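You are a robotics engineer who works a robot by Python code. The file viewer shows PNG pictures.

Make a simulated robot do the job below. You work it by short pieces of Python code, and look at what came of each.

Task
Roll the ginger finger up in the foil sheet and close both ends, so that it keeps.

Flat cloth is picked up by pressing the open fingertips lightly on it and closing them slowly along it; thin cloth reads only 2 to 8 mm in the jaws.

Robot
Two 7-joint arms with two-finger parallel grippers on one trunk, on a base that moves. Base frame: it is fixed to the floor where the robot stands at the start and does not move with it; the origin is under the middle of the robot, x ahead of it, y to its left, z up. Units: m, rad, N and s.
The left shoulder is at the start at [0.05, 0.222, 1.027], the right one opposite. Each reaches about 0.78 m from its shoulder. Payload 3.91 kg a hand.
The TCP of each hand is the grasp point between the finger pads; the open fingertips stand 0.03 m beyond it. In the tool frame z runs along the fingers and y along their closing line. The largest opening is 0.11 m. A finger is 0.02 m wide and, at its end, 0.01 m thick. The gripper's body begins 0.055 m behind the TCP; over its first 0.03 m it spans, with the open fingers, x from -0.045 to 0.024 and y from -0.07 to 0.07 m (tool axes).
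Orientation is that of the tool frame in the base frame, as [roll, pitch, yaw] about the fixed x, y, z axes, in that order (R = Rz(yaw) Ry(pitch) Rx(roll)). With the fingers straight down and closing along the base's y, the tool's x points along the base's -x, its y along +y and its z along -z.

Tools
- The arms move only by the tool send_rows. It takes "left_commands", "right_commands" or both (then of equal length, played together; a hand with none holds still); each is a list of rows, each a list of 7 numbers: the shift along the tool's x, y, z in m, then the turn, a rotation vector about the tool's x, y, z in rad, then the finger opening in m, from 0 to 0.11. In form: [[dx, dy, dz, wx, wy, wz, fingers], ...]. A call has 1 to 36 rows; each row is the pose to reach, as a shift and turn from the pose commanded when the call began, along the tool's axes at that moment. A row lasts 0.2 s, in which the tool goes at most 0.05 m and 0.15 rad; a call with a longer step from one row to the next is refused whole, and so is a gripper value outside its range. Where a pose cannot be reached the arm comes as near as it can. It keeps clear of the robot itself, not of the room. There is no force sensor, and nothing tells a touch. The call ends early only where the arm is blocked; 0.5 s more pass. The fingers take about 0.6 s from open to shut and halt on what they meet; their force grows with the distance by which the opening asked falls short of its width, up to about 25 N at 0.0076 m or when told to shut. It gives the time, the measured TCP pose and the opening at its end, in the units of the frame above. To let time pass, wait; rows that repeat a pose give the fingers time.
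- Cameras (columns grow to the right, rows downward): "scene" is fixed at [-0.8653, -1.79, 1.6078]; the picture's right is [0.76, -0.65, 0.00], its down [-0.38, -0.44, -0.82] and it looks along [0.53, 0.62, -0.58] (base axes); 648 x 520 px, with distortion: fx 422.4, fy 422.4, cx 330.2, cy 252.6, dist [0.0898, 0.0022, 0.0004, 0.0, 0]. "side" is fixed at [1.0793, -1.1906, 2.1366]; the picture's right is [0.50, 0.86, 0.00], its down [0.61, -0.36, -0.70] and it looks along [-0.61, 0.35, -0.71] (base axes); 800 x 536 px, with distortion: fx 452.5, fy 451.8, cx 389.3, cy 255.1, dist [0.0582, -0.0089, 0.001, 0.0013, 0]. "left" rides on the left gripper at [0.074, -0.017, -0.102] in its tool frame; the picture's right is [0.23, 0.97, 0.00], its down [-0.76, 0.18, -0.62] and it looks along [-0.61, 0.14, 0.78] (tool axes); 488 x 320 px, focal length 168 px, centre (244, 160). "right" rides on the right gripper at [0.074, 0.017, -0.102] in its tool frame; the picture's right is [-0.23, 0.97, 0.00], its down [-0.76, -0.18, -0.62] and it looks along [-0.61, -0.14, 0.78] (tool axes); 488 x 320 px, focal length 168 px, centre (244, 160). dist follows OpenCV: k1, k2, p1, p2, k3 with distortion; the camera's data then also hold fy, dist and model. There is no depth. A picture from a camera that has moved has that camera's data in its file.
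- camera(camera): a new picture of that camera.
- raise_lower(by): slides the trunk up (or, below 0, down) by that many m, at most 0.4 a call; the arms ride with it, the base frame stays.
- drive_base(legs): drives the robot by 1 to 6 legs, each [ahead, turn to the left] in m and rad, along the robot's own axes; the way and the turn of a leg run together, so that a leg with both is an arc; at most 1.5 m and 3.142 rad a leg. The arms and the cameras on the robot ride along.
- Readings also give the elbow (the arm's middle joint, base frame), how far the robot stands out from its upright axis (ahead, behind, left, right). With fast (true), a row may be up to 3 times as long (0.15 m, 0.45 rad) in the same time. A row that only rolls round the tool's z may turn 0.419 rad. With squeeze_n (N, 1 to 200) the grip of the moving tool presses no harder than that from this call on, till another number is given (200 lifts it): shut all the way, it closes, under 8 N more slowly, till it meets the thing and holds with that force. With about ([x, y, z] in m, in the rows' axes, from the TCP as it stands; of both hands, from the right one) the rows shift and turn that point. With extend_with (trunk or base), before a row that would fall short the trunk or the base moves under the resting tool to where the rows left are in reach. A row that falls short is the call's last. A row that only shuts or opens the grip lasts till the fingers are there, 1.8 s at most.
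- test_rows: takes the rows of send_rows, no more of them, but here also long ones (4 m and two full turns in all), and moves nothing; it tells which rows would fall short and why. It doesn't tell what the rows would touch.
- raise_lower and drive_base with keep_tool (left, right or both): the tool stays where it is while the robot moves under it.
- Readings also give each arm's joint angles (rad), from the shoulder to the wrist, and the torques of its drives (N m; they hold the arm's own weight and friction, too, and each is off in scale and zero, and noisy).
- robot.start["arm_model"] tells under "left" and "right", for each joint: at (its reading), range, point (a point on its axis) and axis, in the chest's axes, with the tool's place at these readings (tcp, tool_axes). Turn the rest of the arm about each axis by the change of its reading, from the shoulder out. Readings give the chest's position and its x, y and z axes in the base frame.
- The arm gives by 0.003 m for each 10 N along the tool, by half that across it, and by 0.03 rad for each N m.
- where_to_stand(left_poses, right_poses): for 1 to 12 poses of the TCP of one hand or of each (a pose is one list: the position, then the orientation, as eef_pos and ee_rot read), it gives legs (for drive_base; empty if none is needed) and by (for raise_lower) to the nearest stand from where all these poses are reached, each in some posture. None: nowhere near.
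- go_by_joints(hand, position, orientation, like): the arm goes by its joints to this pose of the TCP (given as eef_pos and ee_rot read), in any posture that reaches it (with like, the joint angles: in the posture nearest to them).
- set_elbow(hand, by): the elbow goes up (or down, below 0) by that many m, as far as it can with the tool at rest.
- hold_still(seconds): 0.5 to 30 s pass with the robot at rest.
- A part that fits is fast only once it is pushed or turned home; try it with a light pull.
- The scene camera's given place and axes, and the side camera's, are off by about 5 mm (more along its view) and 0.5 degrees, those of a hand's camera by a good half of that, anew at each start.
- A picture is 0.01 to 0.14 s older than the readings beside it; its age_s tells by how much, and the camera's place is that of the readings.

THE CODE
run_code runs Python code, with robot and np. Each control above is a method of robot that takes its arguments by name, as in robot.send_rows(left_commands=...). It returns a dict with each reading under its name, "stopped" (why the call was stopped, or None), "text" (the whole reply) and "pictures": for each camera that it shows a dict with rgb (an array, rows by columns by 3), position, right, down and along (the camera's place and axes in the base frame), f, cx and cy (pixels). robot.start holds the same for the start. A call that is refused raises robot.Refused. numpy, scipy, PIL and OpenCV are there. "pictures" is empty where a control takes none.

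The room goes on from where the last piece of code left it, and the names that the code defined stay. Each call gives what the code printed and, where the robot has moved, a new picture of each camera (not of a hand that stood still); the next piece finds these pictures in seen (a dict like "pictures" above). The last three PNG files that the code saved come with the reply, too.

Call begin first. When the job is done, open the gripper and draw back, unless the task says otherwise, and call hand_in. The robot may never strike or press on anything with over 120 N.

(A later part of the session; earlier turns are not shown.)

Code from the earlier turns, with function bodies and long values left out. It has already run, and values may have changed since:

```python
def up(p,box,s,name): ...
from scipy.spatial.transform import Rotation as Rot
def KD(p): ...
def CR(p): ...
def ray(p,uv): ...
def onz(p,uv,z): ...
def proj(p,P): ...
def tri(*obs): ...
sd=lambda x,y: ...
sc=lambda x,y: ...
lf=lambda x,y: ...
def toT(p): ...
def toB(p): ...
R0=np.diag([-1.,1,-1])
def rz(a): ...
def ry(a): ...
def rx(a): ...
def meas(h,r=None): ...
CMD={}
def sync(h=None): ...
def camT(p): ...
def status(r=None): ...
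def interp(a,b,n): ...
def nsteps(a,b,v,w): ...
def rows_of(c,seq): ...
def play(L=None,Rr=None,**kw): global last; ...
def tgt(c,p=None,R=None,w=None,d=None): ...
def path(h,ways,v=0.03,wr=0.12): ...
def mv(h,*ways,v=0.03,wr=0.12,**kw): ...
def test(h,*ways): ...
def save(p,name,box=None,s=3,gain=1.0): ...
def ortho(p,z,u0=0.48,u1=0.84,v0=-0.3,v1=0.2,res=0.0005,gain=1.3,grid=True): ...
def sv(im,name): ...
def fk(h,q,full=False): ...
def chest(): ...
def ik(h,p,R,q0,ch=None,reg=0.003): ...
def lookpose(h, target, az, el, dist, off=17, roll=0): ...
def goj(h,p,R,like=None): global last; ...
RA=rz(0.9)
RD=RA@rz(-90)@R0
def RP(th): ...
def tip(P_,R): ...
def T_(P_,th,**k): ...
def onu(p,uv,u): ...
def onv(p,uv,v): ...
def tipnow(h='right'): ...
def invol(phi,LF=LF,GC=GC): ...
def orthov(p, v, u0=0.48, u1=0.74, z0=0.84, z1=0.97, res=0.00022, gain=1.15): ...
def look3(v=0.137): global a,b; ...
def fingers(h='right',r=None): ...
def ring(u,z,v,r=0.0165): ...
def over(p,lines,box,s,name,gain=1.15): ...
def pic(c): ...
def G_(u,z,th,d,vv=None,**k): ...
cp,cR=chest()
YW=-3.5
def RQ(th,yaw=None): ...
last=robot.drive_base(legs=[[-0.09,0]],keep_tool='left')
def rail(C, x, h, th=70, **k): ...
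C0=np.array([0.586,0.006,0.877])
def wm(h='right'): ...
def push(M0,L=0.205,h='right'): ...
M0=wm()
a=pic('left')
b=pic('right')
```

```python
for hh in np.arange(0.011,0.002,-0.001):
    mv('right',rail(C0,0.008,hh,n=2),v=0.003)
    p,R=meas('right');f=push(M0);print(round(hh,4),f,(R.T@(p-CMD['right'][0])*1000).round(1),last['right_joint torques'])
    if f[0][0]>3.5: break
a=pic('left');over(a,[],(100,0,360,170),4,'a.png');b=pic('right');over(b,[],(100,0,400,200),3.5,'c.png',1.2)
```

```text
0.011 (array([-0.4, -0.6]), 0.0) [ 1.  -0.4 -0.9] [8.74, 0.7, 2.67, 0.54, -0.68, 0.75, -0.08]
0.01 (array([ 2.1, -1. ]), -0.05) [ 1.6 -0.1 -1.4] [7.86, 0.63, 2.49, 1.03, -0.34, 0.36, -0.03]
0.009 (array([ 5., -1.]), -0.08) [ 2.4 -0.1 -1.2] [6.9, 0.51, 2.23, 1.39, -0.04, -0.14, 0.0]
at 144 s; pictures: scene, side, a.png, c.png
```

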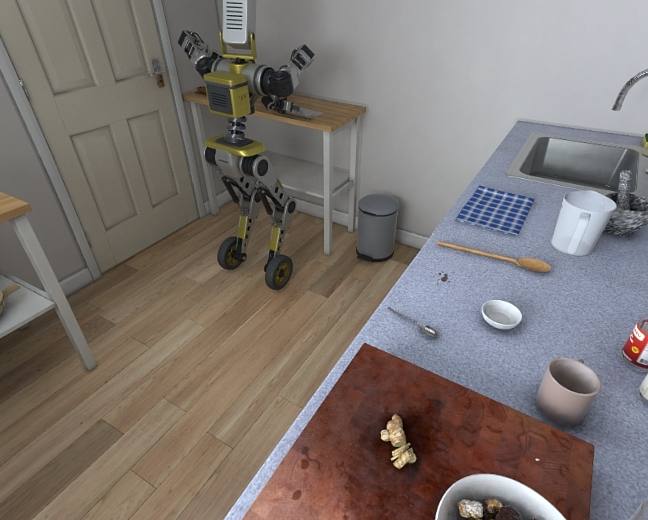

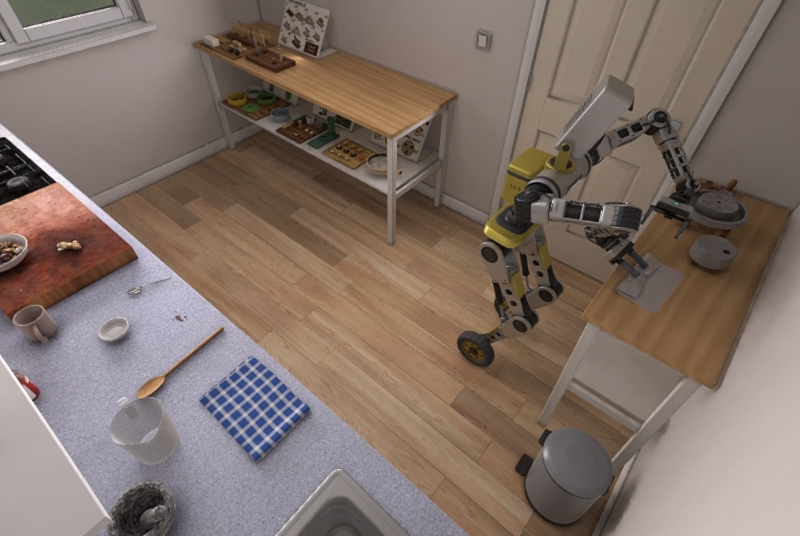

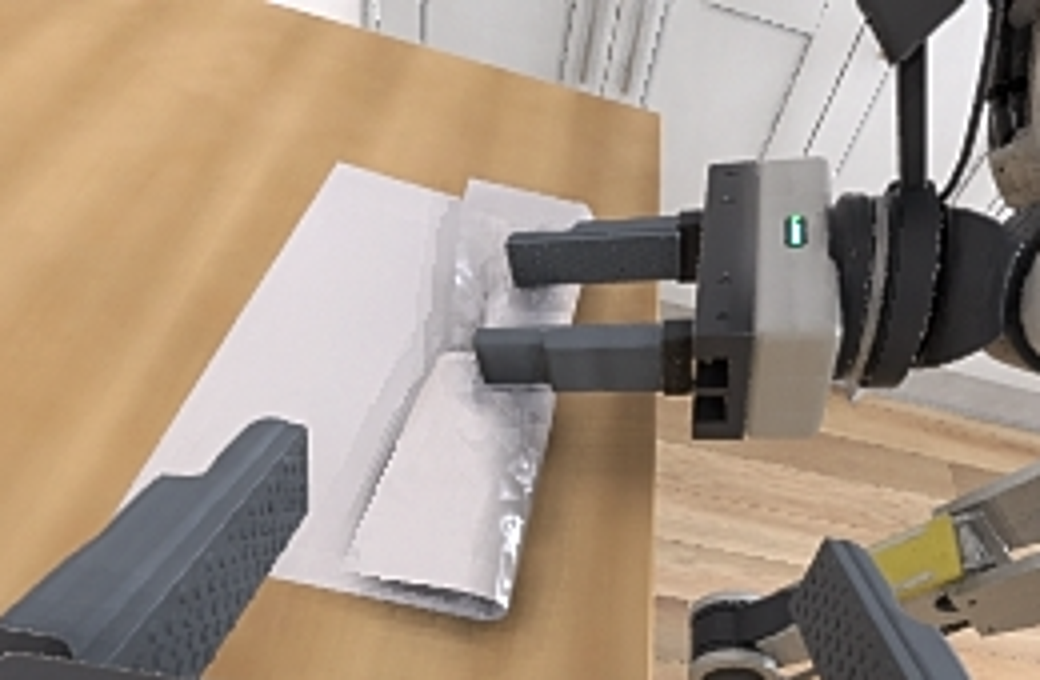

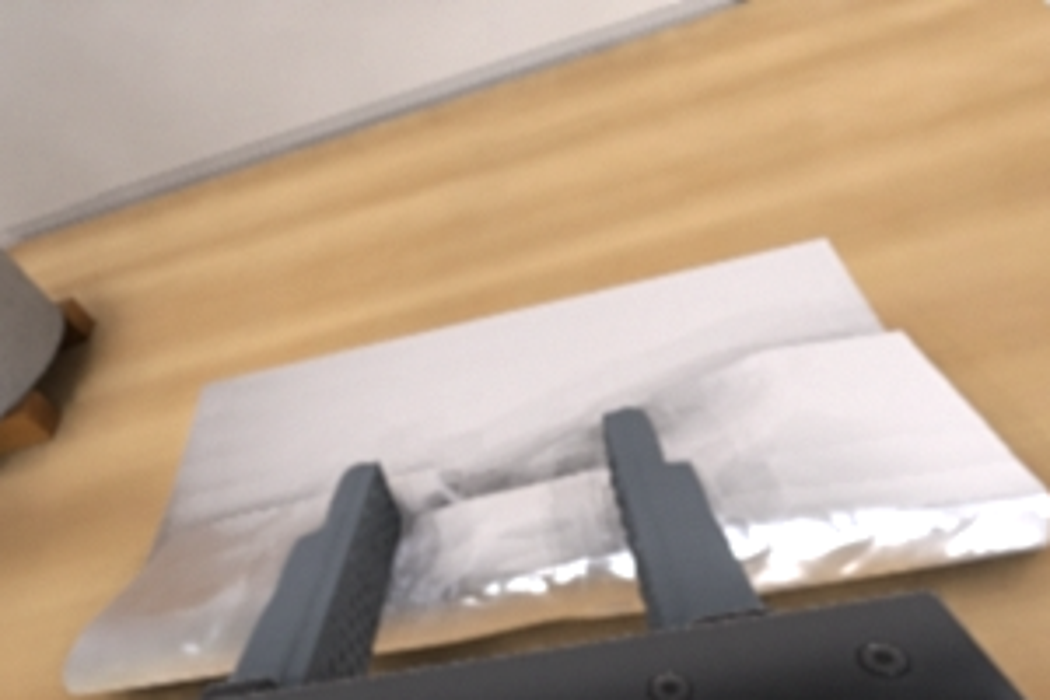

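```python
RS=dict(s=0.0,h=0.009,x0=0.008,C=C0.copy())
def stroke(s_end,F=5.0,ds=0.002,th=70):
    fw=rz(YW)@np.array([1.,0,0])
    while RS['s']<s_end-1e-6:
        RS['s']+=ds
        ok=mv('right',rail(RS['C']+fw*RS['s'],RS['x0']+RS['s'],RS['h'],th,n=2))
        p,R=meas('right');f=push(M0)
        low=(p-0.055*R[:,2]-0.045*R[:,0])[2]; tl=(p+0.03*R[:,2]-0.01*R[:,0])[2]
        print('s %.3f h %.4f'%(RS['s'],RS['h']),f,(R.T@(p-CMD['right'][0])*1000).round(1),'body %.3f tip %.3f'%(low,tl))
        RS['h']+=np.clip((f[0][0]-F)/3.5*0.001,-0.0012,0.003)
        if not ok or f[0][0]>22 or low<0.8635 or tl<0.865: print('stop');break
def look2():
    global a,b
    a=pic('left');over(a,[],(100,0,360,170),4,'a.png');b=pic('right');over(b,[],(80,20,420,220),3.2,'c.png',1.2)
stroke(0.024)
look2()
```

```text
s 0.002 h 0.0090 (array([ 4.3, -0.7]), -0.04) [ 1.3  0.2 -1. ] body 0.879 tip 0.884
s 0.004 h 0.0088 (array([ 4. , -0.5]), -0.06) [ 1.8  0.3 -1.1] body 0.879 tip 0.883
s 0.006 h 0.0085 (array([ 5.6, -0.8]), -0.08) [ 3.6  1.3 -2.9] body 0.880 tip 0.885
s 0.008 h 0.0087 (array([ 4.5, -0.5]), -0.08) [ 3.5  0.4 -0.3] body 0.879 tip 0.883
s 0.010 h 0.0085 (array([6.9, 0.1]), -0.17) [ 3.1 -0.3 -0.9] body 0.878 tip 0.882
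s 0.012 h 0.0091 (array([5.2, 0.7]), -0.11) [ 3.2 -0.1 -1.2] body 0.878 tip 0.882
s 0.014 h 0.0091 (array([6.3, 0.7]), -0.13) [ 2.8  0.  -1.8] body 0.877 tip 0.881
s 0.016 h 0.0095 (array([5. , 0.7]), -0.11) [ 3.   0.5 -1.5] body 0.877 tip 0.881
s 0.018 h 0.0095 (array([6.3, 0.6]), -0.14) [ 2.5  1.4 -1.2] body 0.876 tip 0.880
s 0.020 h 0.0099 (array([6.8, 0.5]), -0.14) [ 3.   0.4 -2.6] body 0.876 tip 0.881
s 0.022 h 0.0104 (array([3.6, 0.6]), -0.15) [ 3.2  0.6 -1.9] body 0.876 tip 0.880
s 0.024 h 0.0100 (array([4. , 0.6]), -0.12) [ 1.5  0.8 -2.2] body 0.874 tip 0.878
at 153 s; pictures: scene, right, side, a.png, c.png
```

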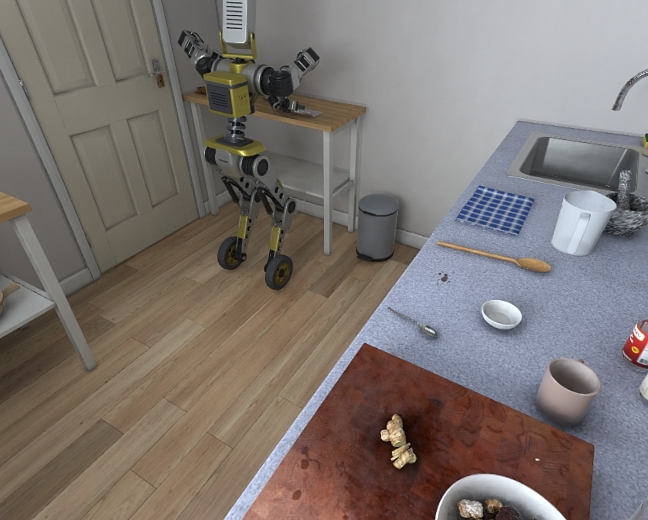

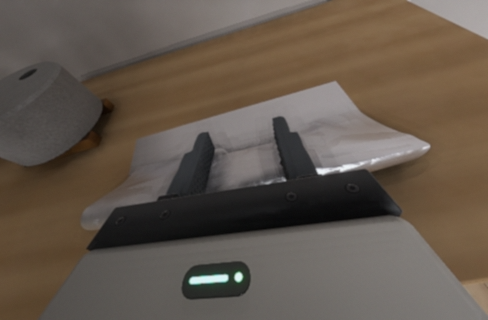

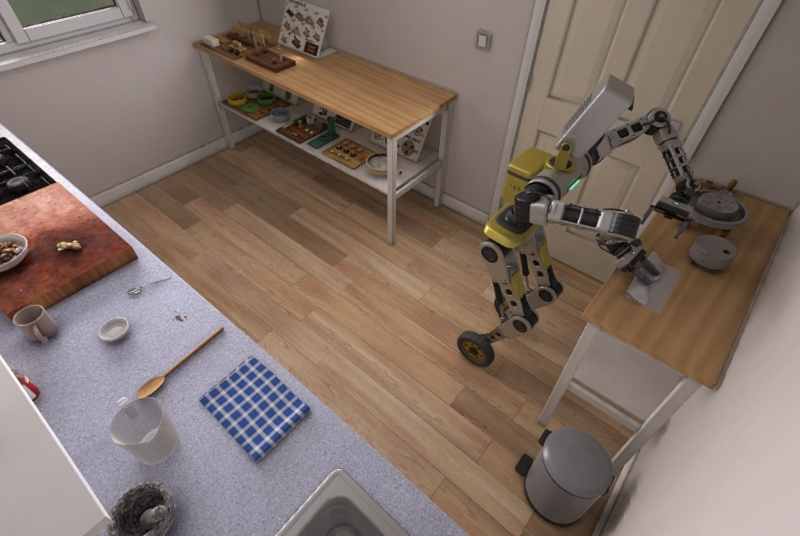

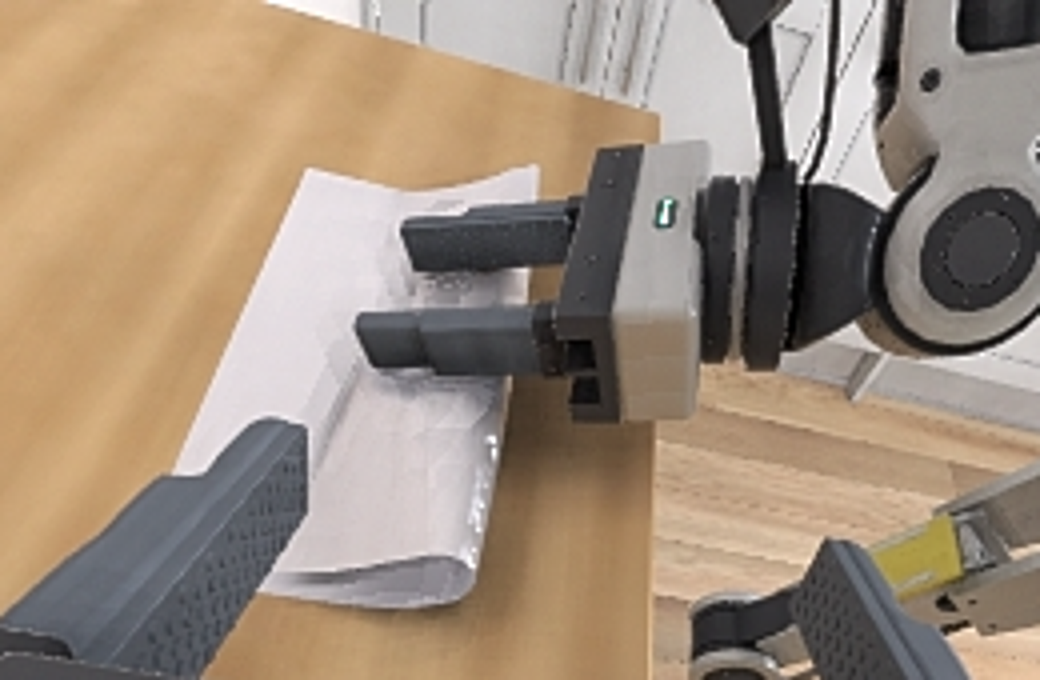

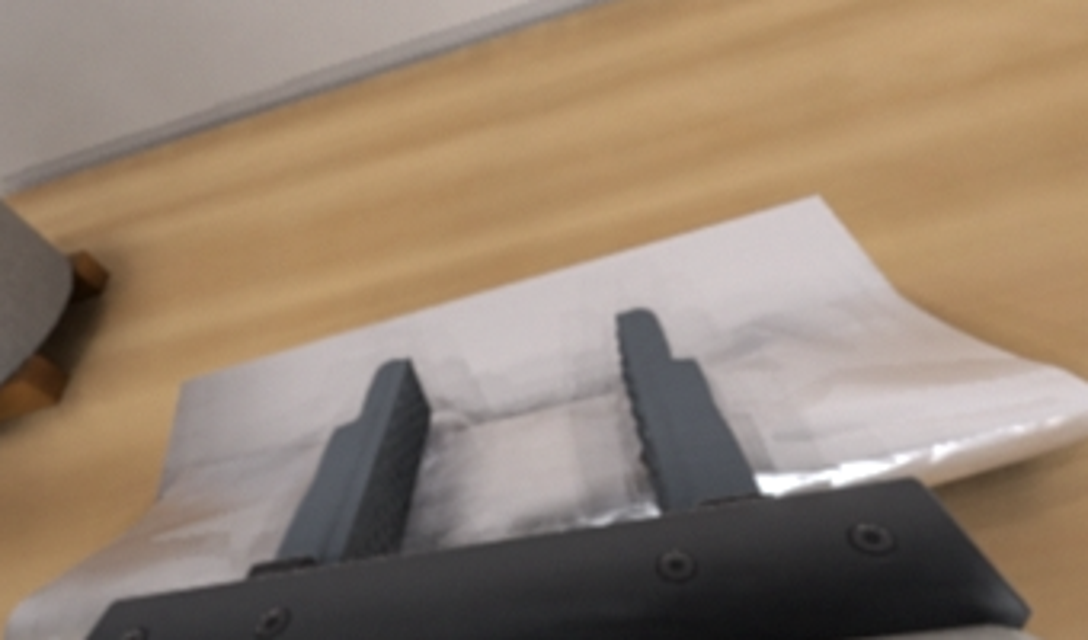

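```python
stroke(0.046)
look2()
```

```text
s 0.026 h 0.0097 (array([3.5, 0.4]), -0.13) [ 2.7  0.6 -2.3] body 0.874 tip 0.878
s 0.028 h 0.0093 (array([4.8, 0.4]), -0.13) [ 1.9  0.2 -1.5] body 0.872 tip 0.876
s 0.030 h 0.0092 (array([2.2, 0.7]), -0.11) [ 2.   0.7 -1.3] body 0.871 tip 0.875
s 0.032 h 0.0084 (array([2.9, 0.4]), -0.09) [ 2.6  1.  -0.5] body 0.870 tip 0.874
s 0.034 h 0.0078 (array([6.1, 0.5]), -0.15) [ 3.   0.9 -2.6] body 0.870 tip 0.874
s 0.036 h 0.0081 (array([-0.2, -0.2]), 0.0) [0.  0.6 0.3] body 0.866 tip 0.869
s 0.038 h 0.0069 (array([-0.1, -0.1]), 0.05) [ 2.1  1.  -0.3] body 0.866 tip 0.870
s 0.040 h 0.0057 (array([ 0.4, -0.4]), 0.08) [ 2.2  0.3 -1.2] body 0.865 tip 0.868
s 0.042 h 0.0045 (array([-0.6, -0.4]), 0.08) [ 1.3  0.1 -0.5] body 0.862 tip 0.865
stop
at 160 s; pictures: scene, right, side, a.png, c.png
```

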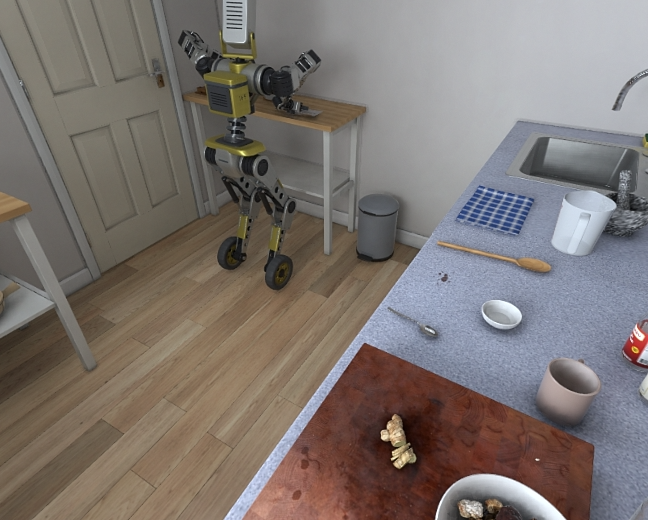

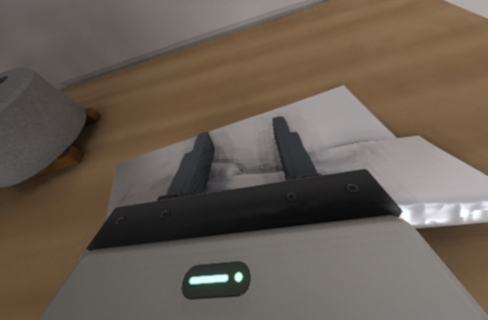

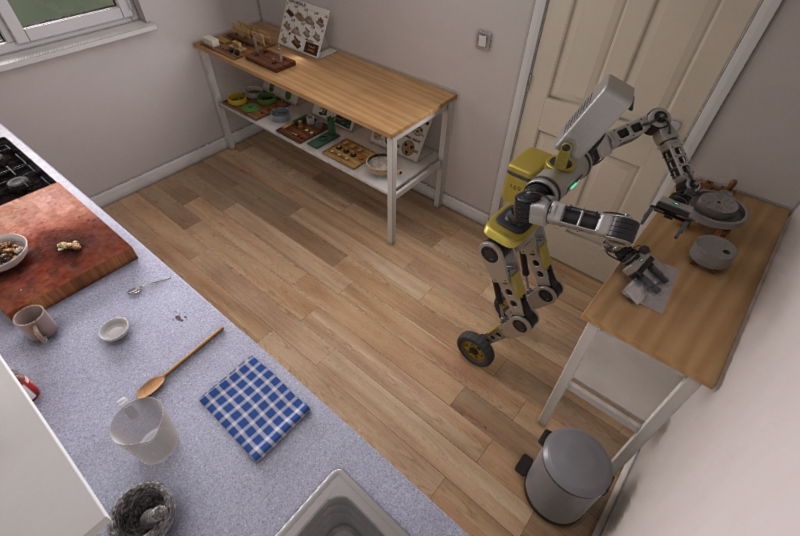

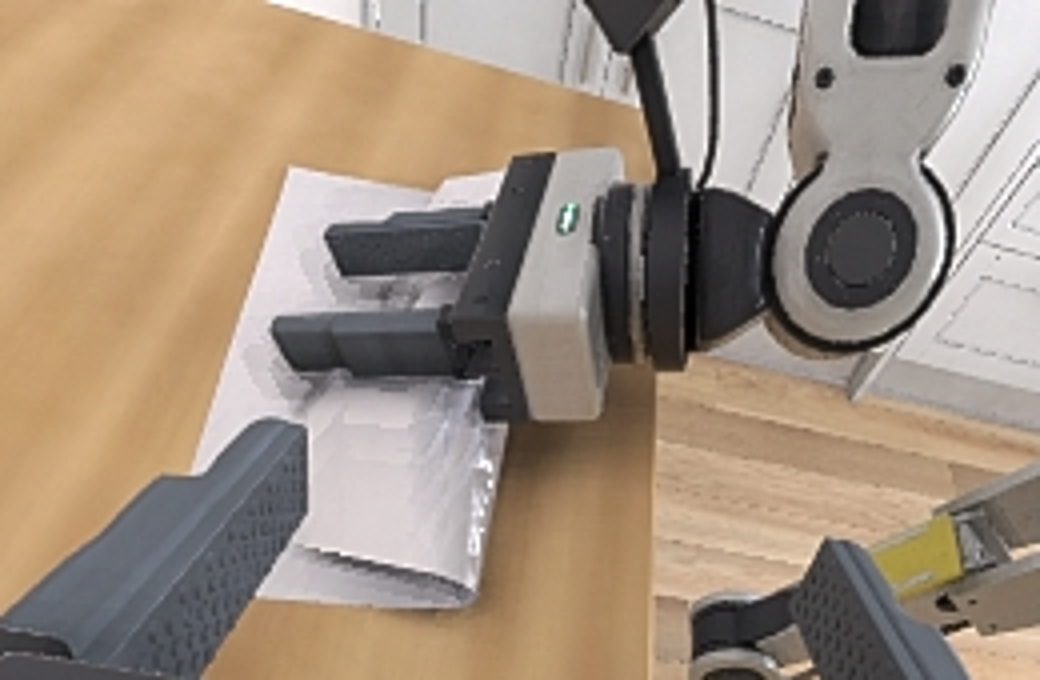

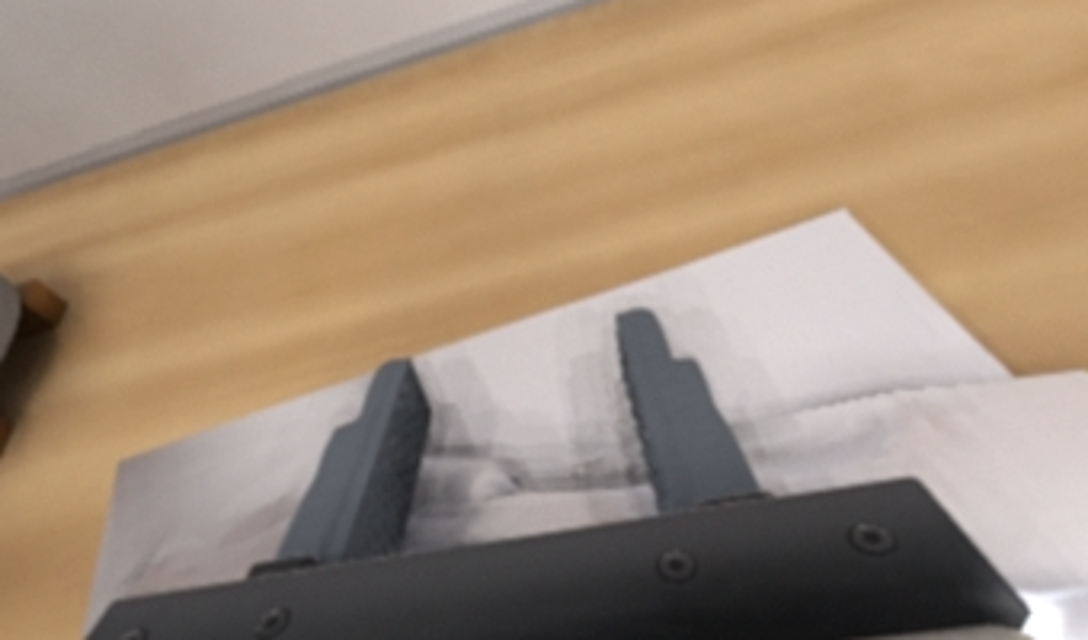

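```python
mv('right',dict(d=[0,0,0.02],v=0.005),dict(d=[-0.02,0,0.05]),dict(p=[0.56,0.0,1.0],R=RQ(25,0),w=0.11),v=0.02)
b=pic('right');a=pic('left')
over(a,[],(100,0,360,170),4,'a.png')
sv(ortho(b,0.877,0.5,0.74,-0.14,0.16,0.0003,gain=1.2),'b.png');sv(orthov(a,0.137),'c.png')
```

```text
at 164 s; pictures: scene, right, side, a.png, b.png, c.png
```

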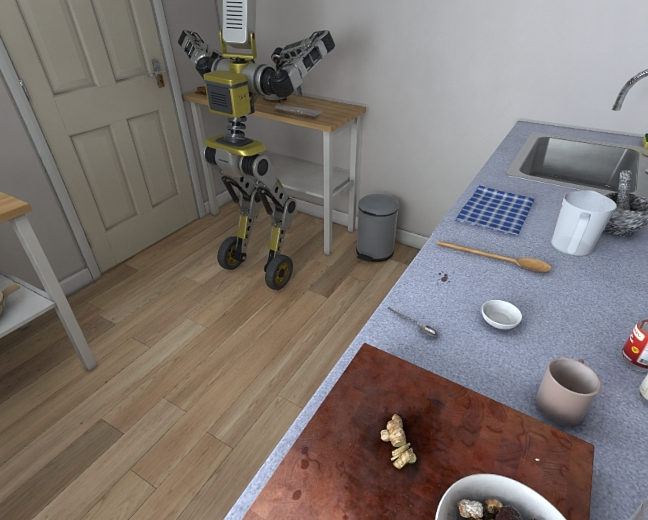

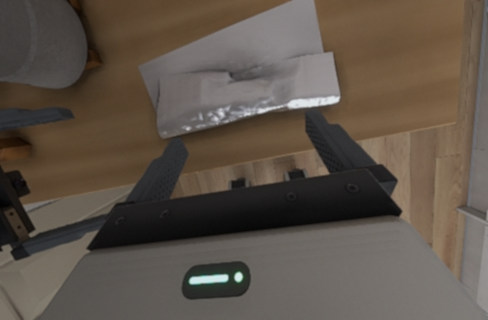

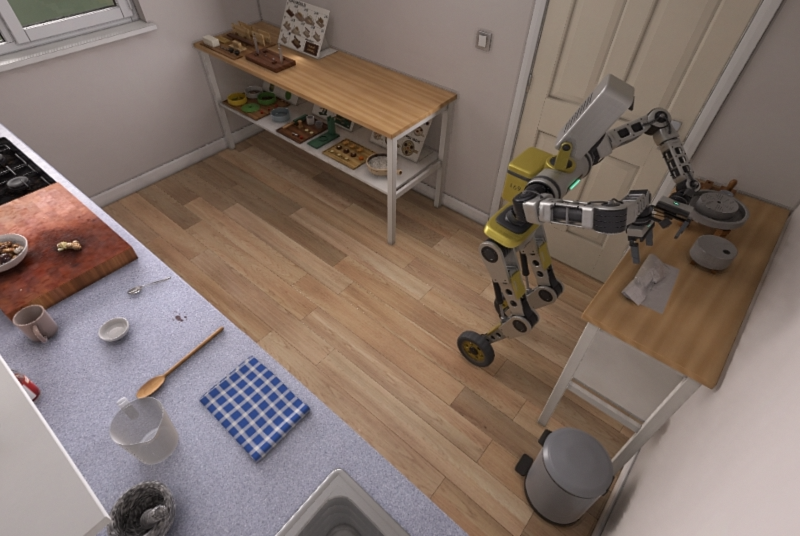

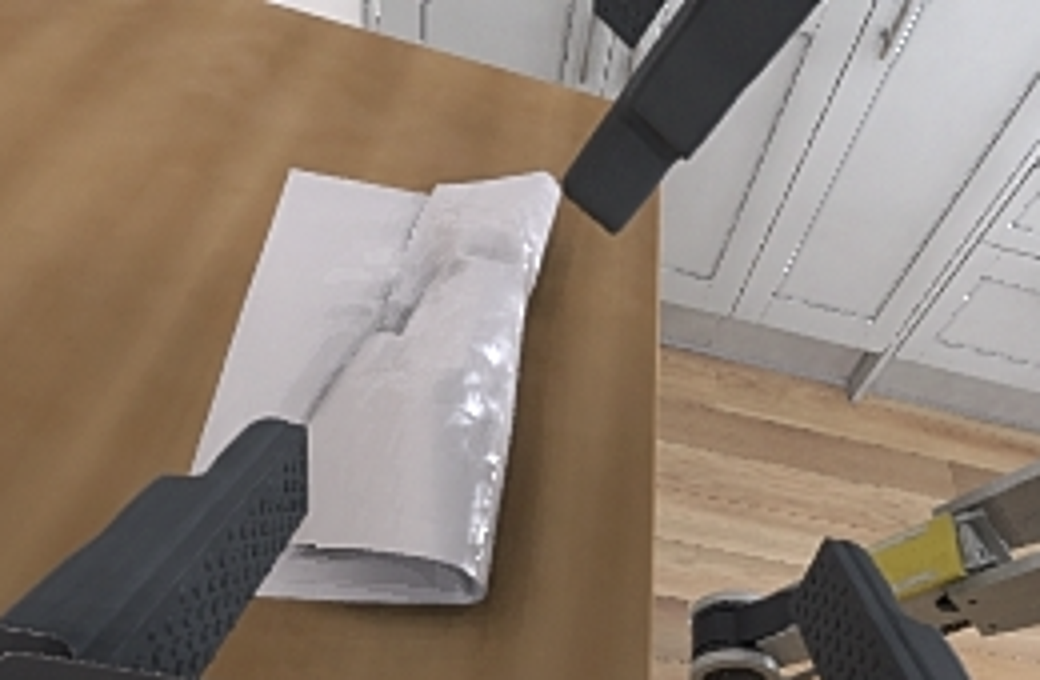

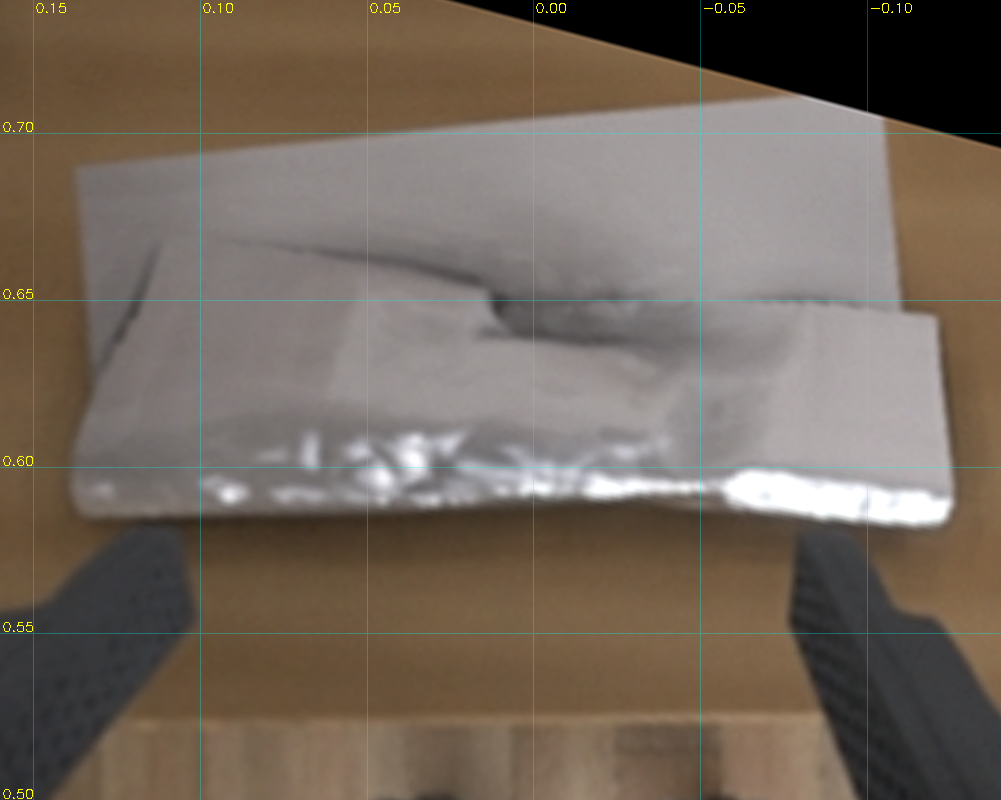

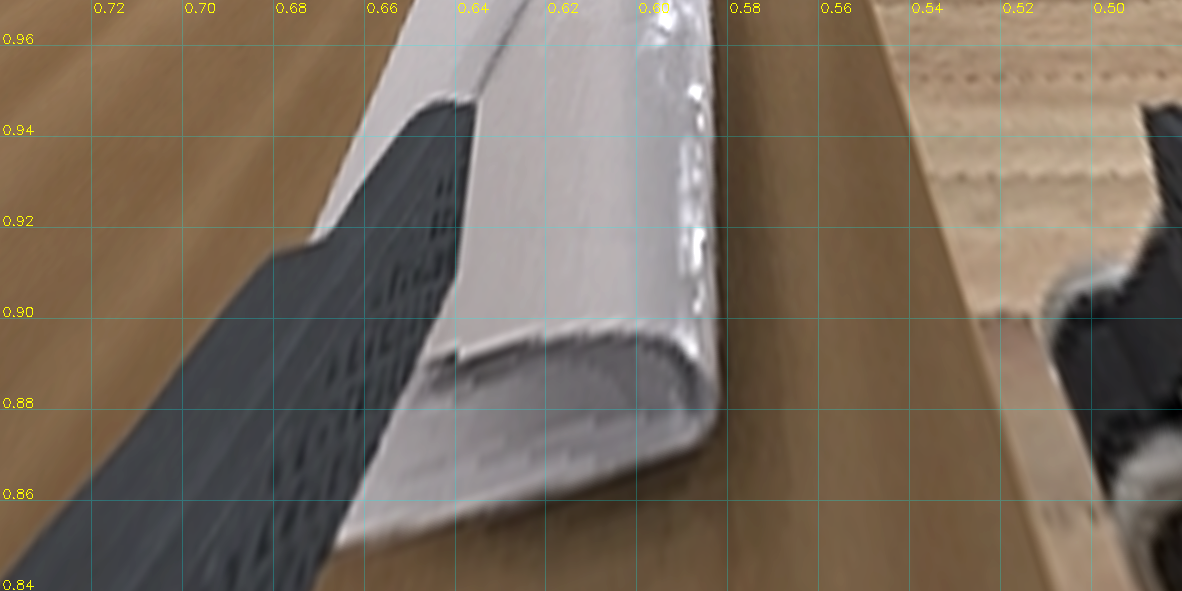

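```python
def refine(h,k=0.6):
    p,R=meas(h);CMD[h][0]=CMD[h][0]+k*(p-CMD[h][0])
    CMD[h][1]=Rot.from_rotvec(k*Rot.from_matrix(R@CMD[h][1].T).as_rotvec()).as_matrix()@CMD[h][1]
refine('right')
RG90=rz(90-1)@R0
test('right',dict(p=[0.613,0.01,0.97],R=RG90),dict(p=[0.613,0.01,0.895]),dict(p=[0.59,0.005,0.897],R=rz(180)@R0),dict(p=[0.56,0.0,0.897],R=RD))
mv('right',dict(p=[0.613,0.01,0.98],R=RQ(0,-30),w=0.065),dict(p=[0.613,0.01,0.945],R=RG90),v=0.02)
status()
b=pic('right');a=pic('left')
over(a,fingers()+[ring(0.613,0.877,v) for v in (0.05,-0.03)],(100,0,360,170),4,'a.png')
sv(ortho(b,0.885,0.54,0.74,-0.12,0.16,0.0003,gain=1.3),'b.png')
```

```text
every row is in reach
left p [0.5673 0.197  0.9789] err [-1.   0.1  0.3] rerr [-0.001  0.    -0.001] w 0.1099 z [-0.   -0.92 -0.39] y [-1.  0. -0.] q [-0.95  2.09  0.48  1.79  0.11  0.94 -2.  ] elb [0.34 0.47 1.2 ]
right p [0.6131 0.0095 0.9455] err [ 0.1 -0.5  0.5] rerr [-0.002 -0.002 -0.003] w 0.0648 z [ 0. -0. -1.] y [-1.    0.02 -0.  ] q [ 1.87  0.12 -1.96  1.43 -1.22  1.29  2.79] elb [ 0.5  -0.24  1.21]
at 167 s; pictures: scene, right, side, a.png, b.png
```

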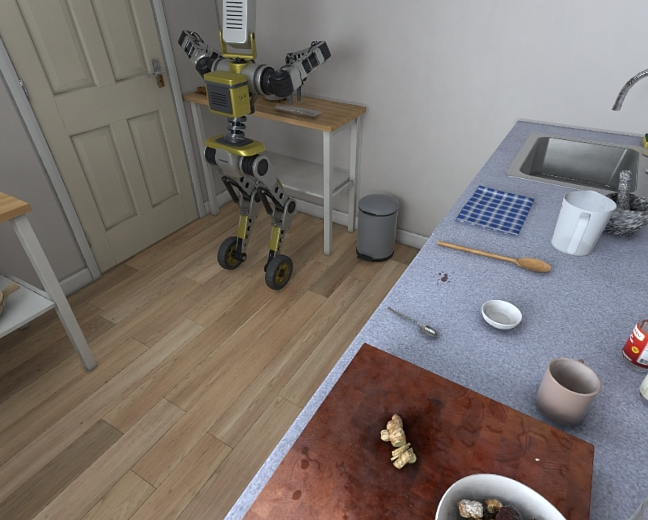

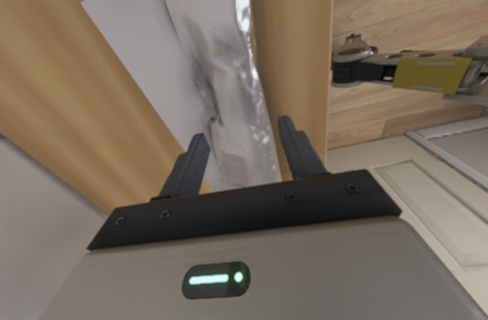

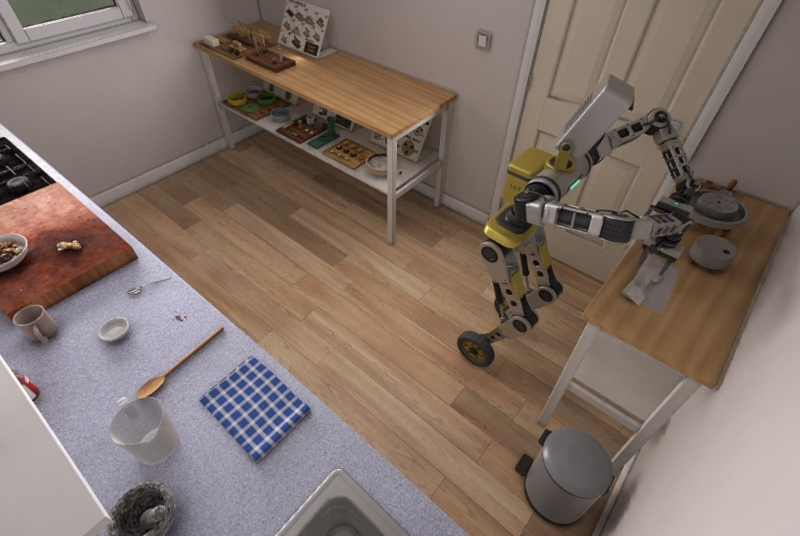

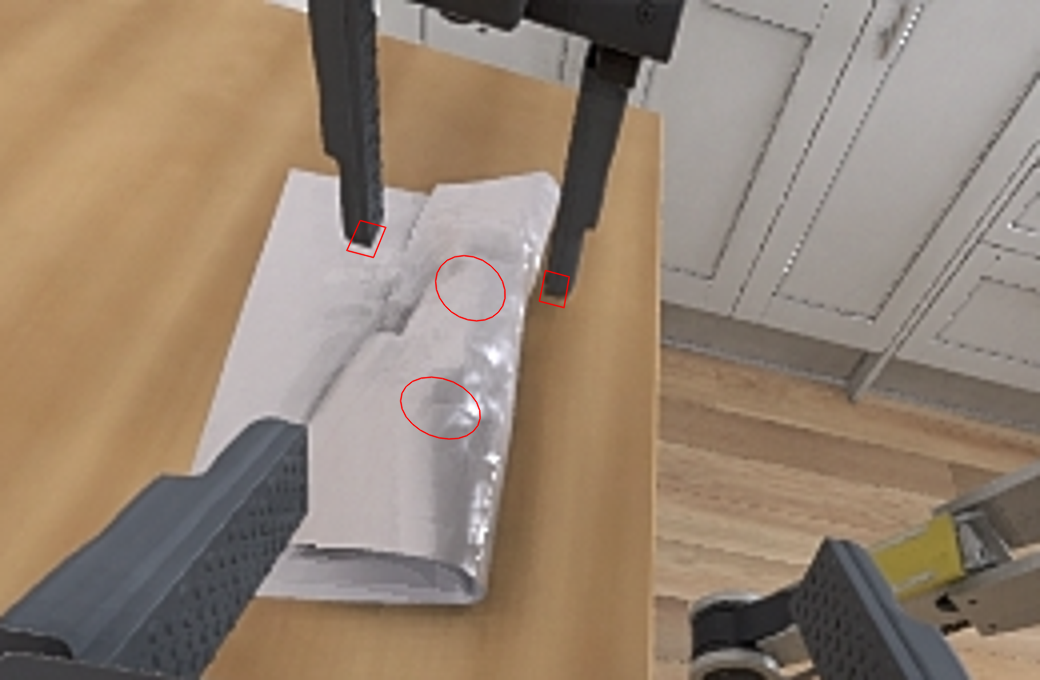

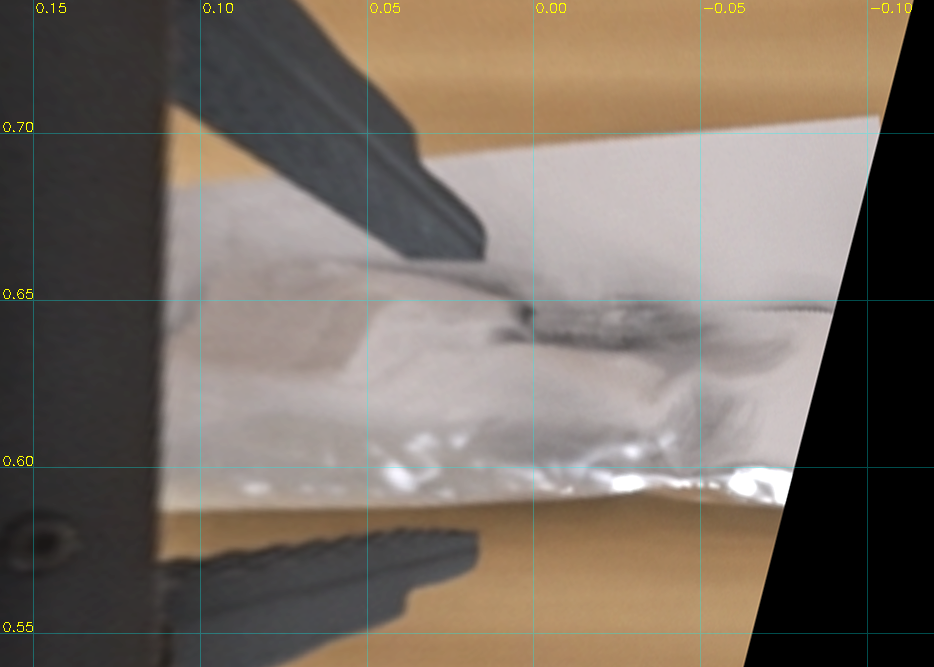

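```python
mv('right',dict(p=[0.616,0.008,0.925],w=0.06),dict(p=[0.616,0.008,0.8955],v=0.004))
a=pic('left');over(a,[],(100,0,360,170),4,'a.png')
mv('right',dict(w=0.044,n=5))
a=pic('left');over(a,[],(100,0,360,170),4,'b.png');print(last['right_width'])
mv('right',dict(w=0.02,n=8),dict(n=2),squeeze_n=6)
status()
a=pic('left');over(a,[],(100,0,360,170),4,'c.png')
```

```text
0.042
left p [0.5674 0.1969 0.9789] err [-0.9 -0.   0.3] rerr [-0.001  0.    -0.001] w 0.1099 z [-0.   -0.92 -0.39] y [-1.  0. -0.] q [-0.95  2.09  0.48  1.79  0.11  0.94 -2.  ] elb [0.34 0.47 1.2 ]
right p [0.6164 0.009  0.8961] err [0.4 1.  0.6] rerr [-0.001 -0.001 -0.003] w 0.0351 z [ 0. -0. -1.] y [-1.    0.02 -0.  ] q [ 1.78  0.11 -2.01  1.41 -1.28  1.21  2.79] elb [ 0.5  -0.24  1.18]
at 183 s; pictures: scene, right, side, a.png, b.png, c.png
```

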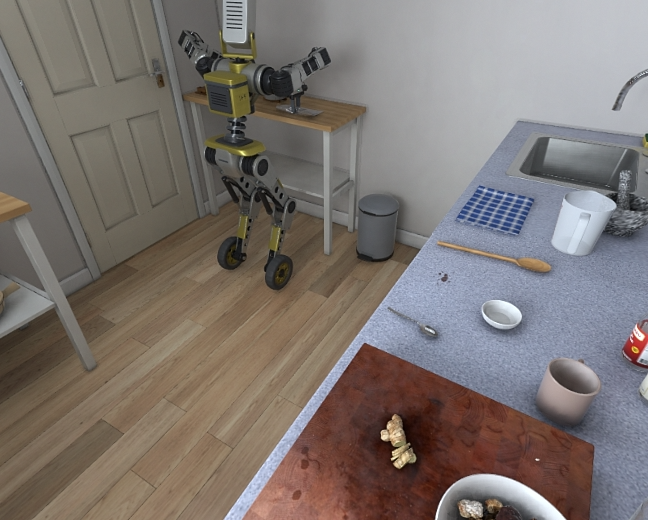

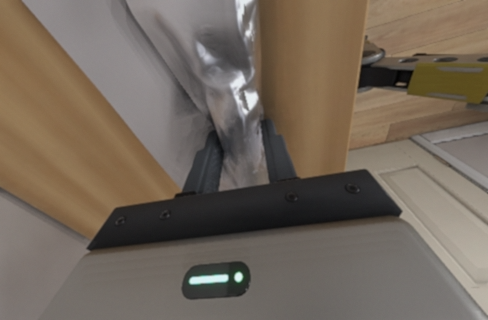

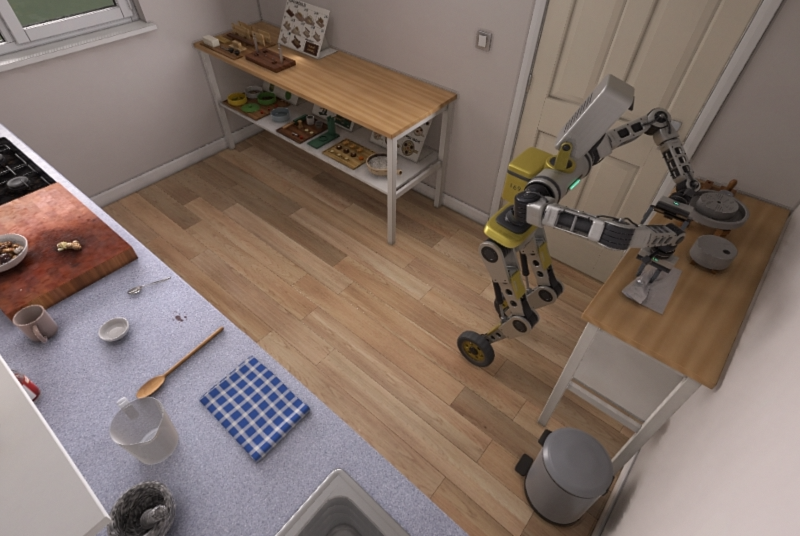

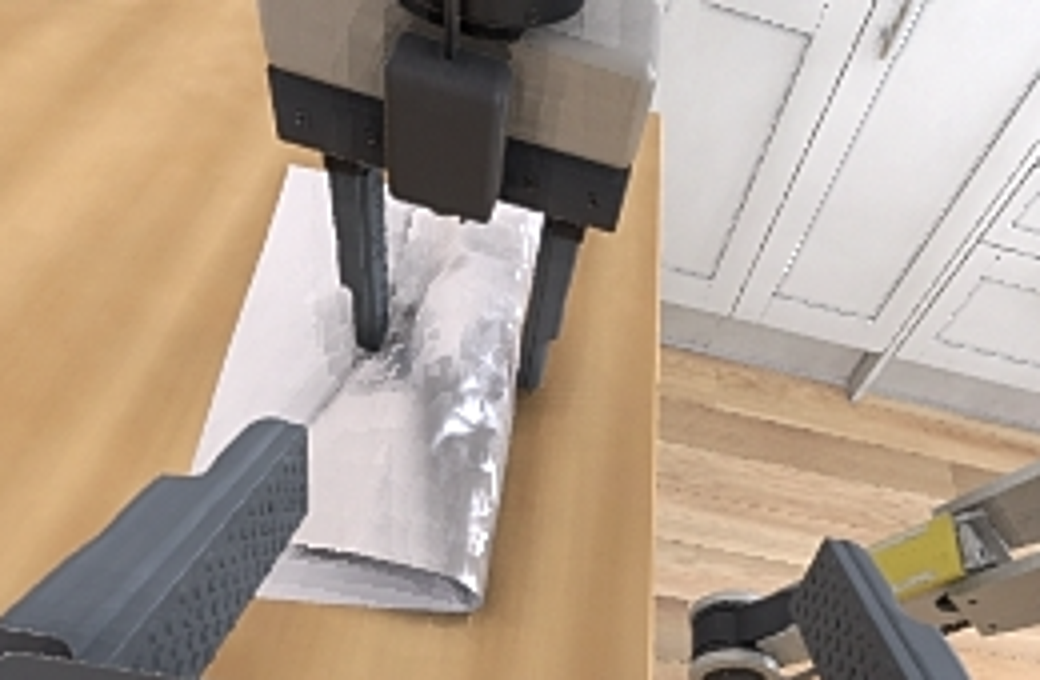

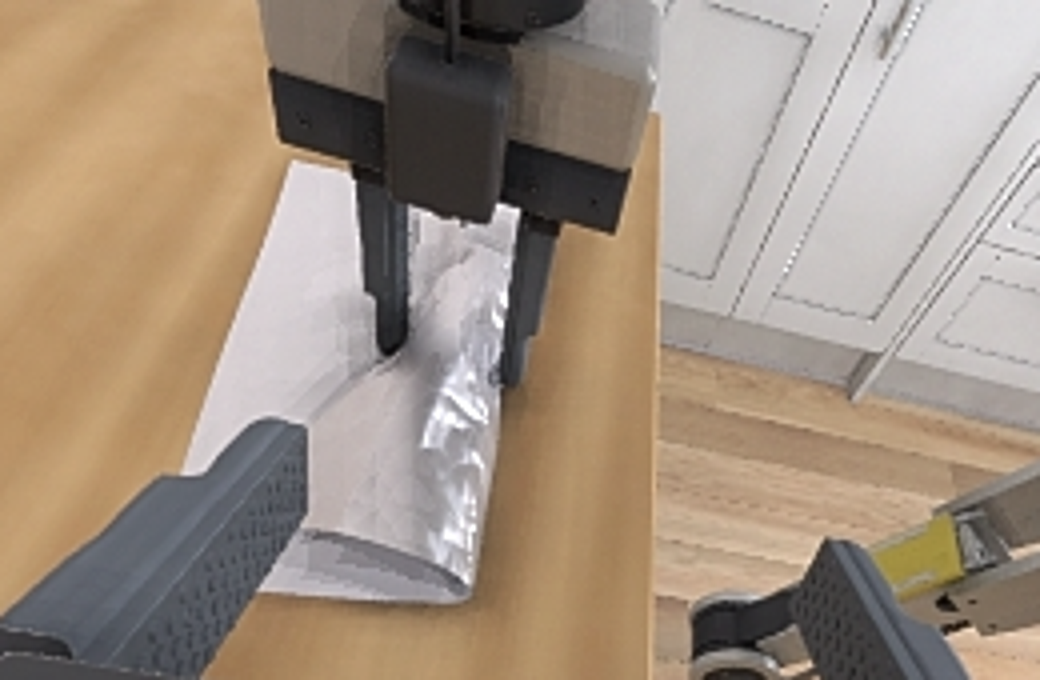

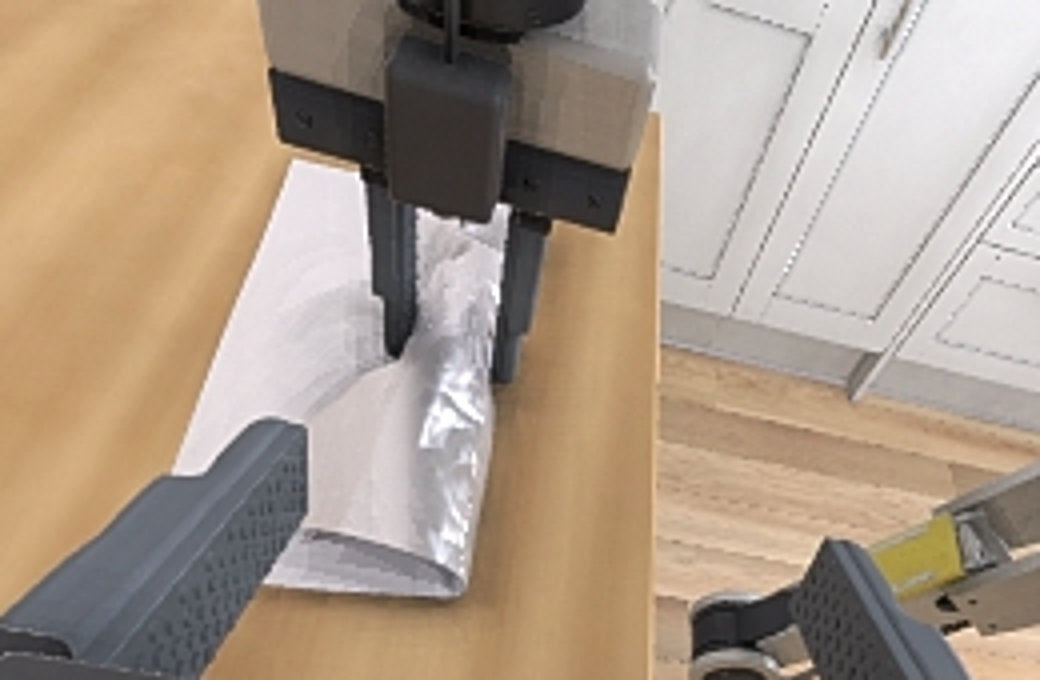

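```python
mv('right',dict(d=[0,0,0.002]))
W=[dict(p=[0.616-0.04*t,0.008-0.005*t,0.8975],R=rz(89+181.9*t)@R0) for t in (0.25,0.5,0.75,1.0)]
mv('right',*W,wr=0.09)
status()
a=pic('left');over(a,[],(100,0,360,170),4,'a.png');sv(ortho(a,0.865,0.44,0.66,-0.15,0.15,0.0003,gain=1.1),'b.png')
b=pic('right');over(b,[],(80,0,420,200),3.2,'c.png',1.2)
```

```text
left p [0.5674 0.197  0.9788] err [-0.9  0.1  0.2] rerr [-0.001  0.    -0.001] w 0.1099 z [-0.   -0.92 -0.39] y [-1.  0. -0.] q [-0.94  2.09  0.48  1.79  0.1   0.94 -1.99] elb [0.35 0.48 1.2 ]
right p [0.5763 0.003  0.9   ] err [0.3 0.  2.5] rerr [ 0.002 -0.003 -0.002] w 0.0349 z [ 0.  0. -1.] y [1.   0.01 0.  ] q [ 1.71  0.21 -1.85  1.61 -1.44  1.31 -0.22] elb [ 0.5  -0.26  1.16]
at 192 s; pictures: scene, right, side, a.png, b.png, c.png
```

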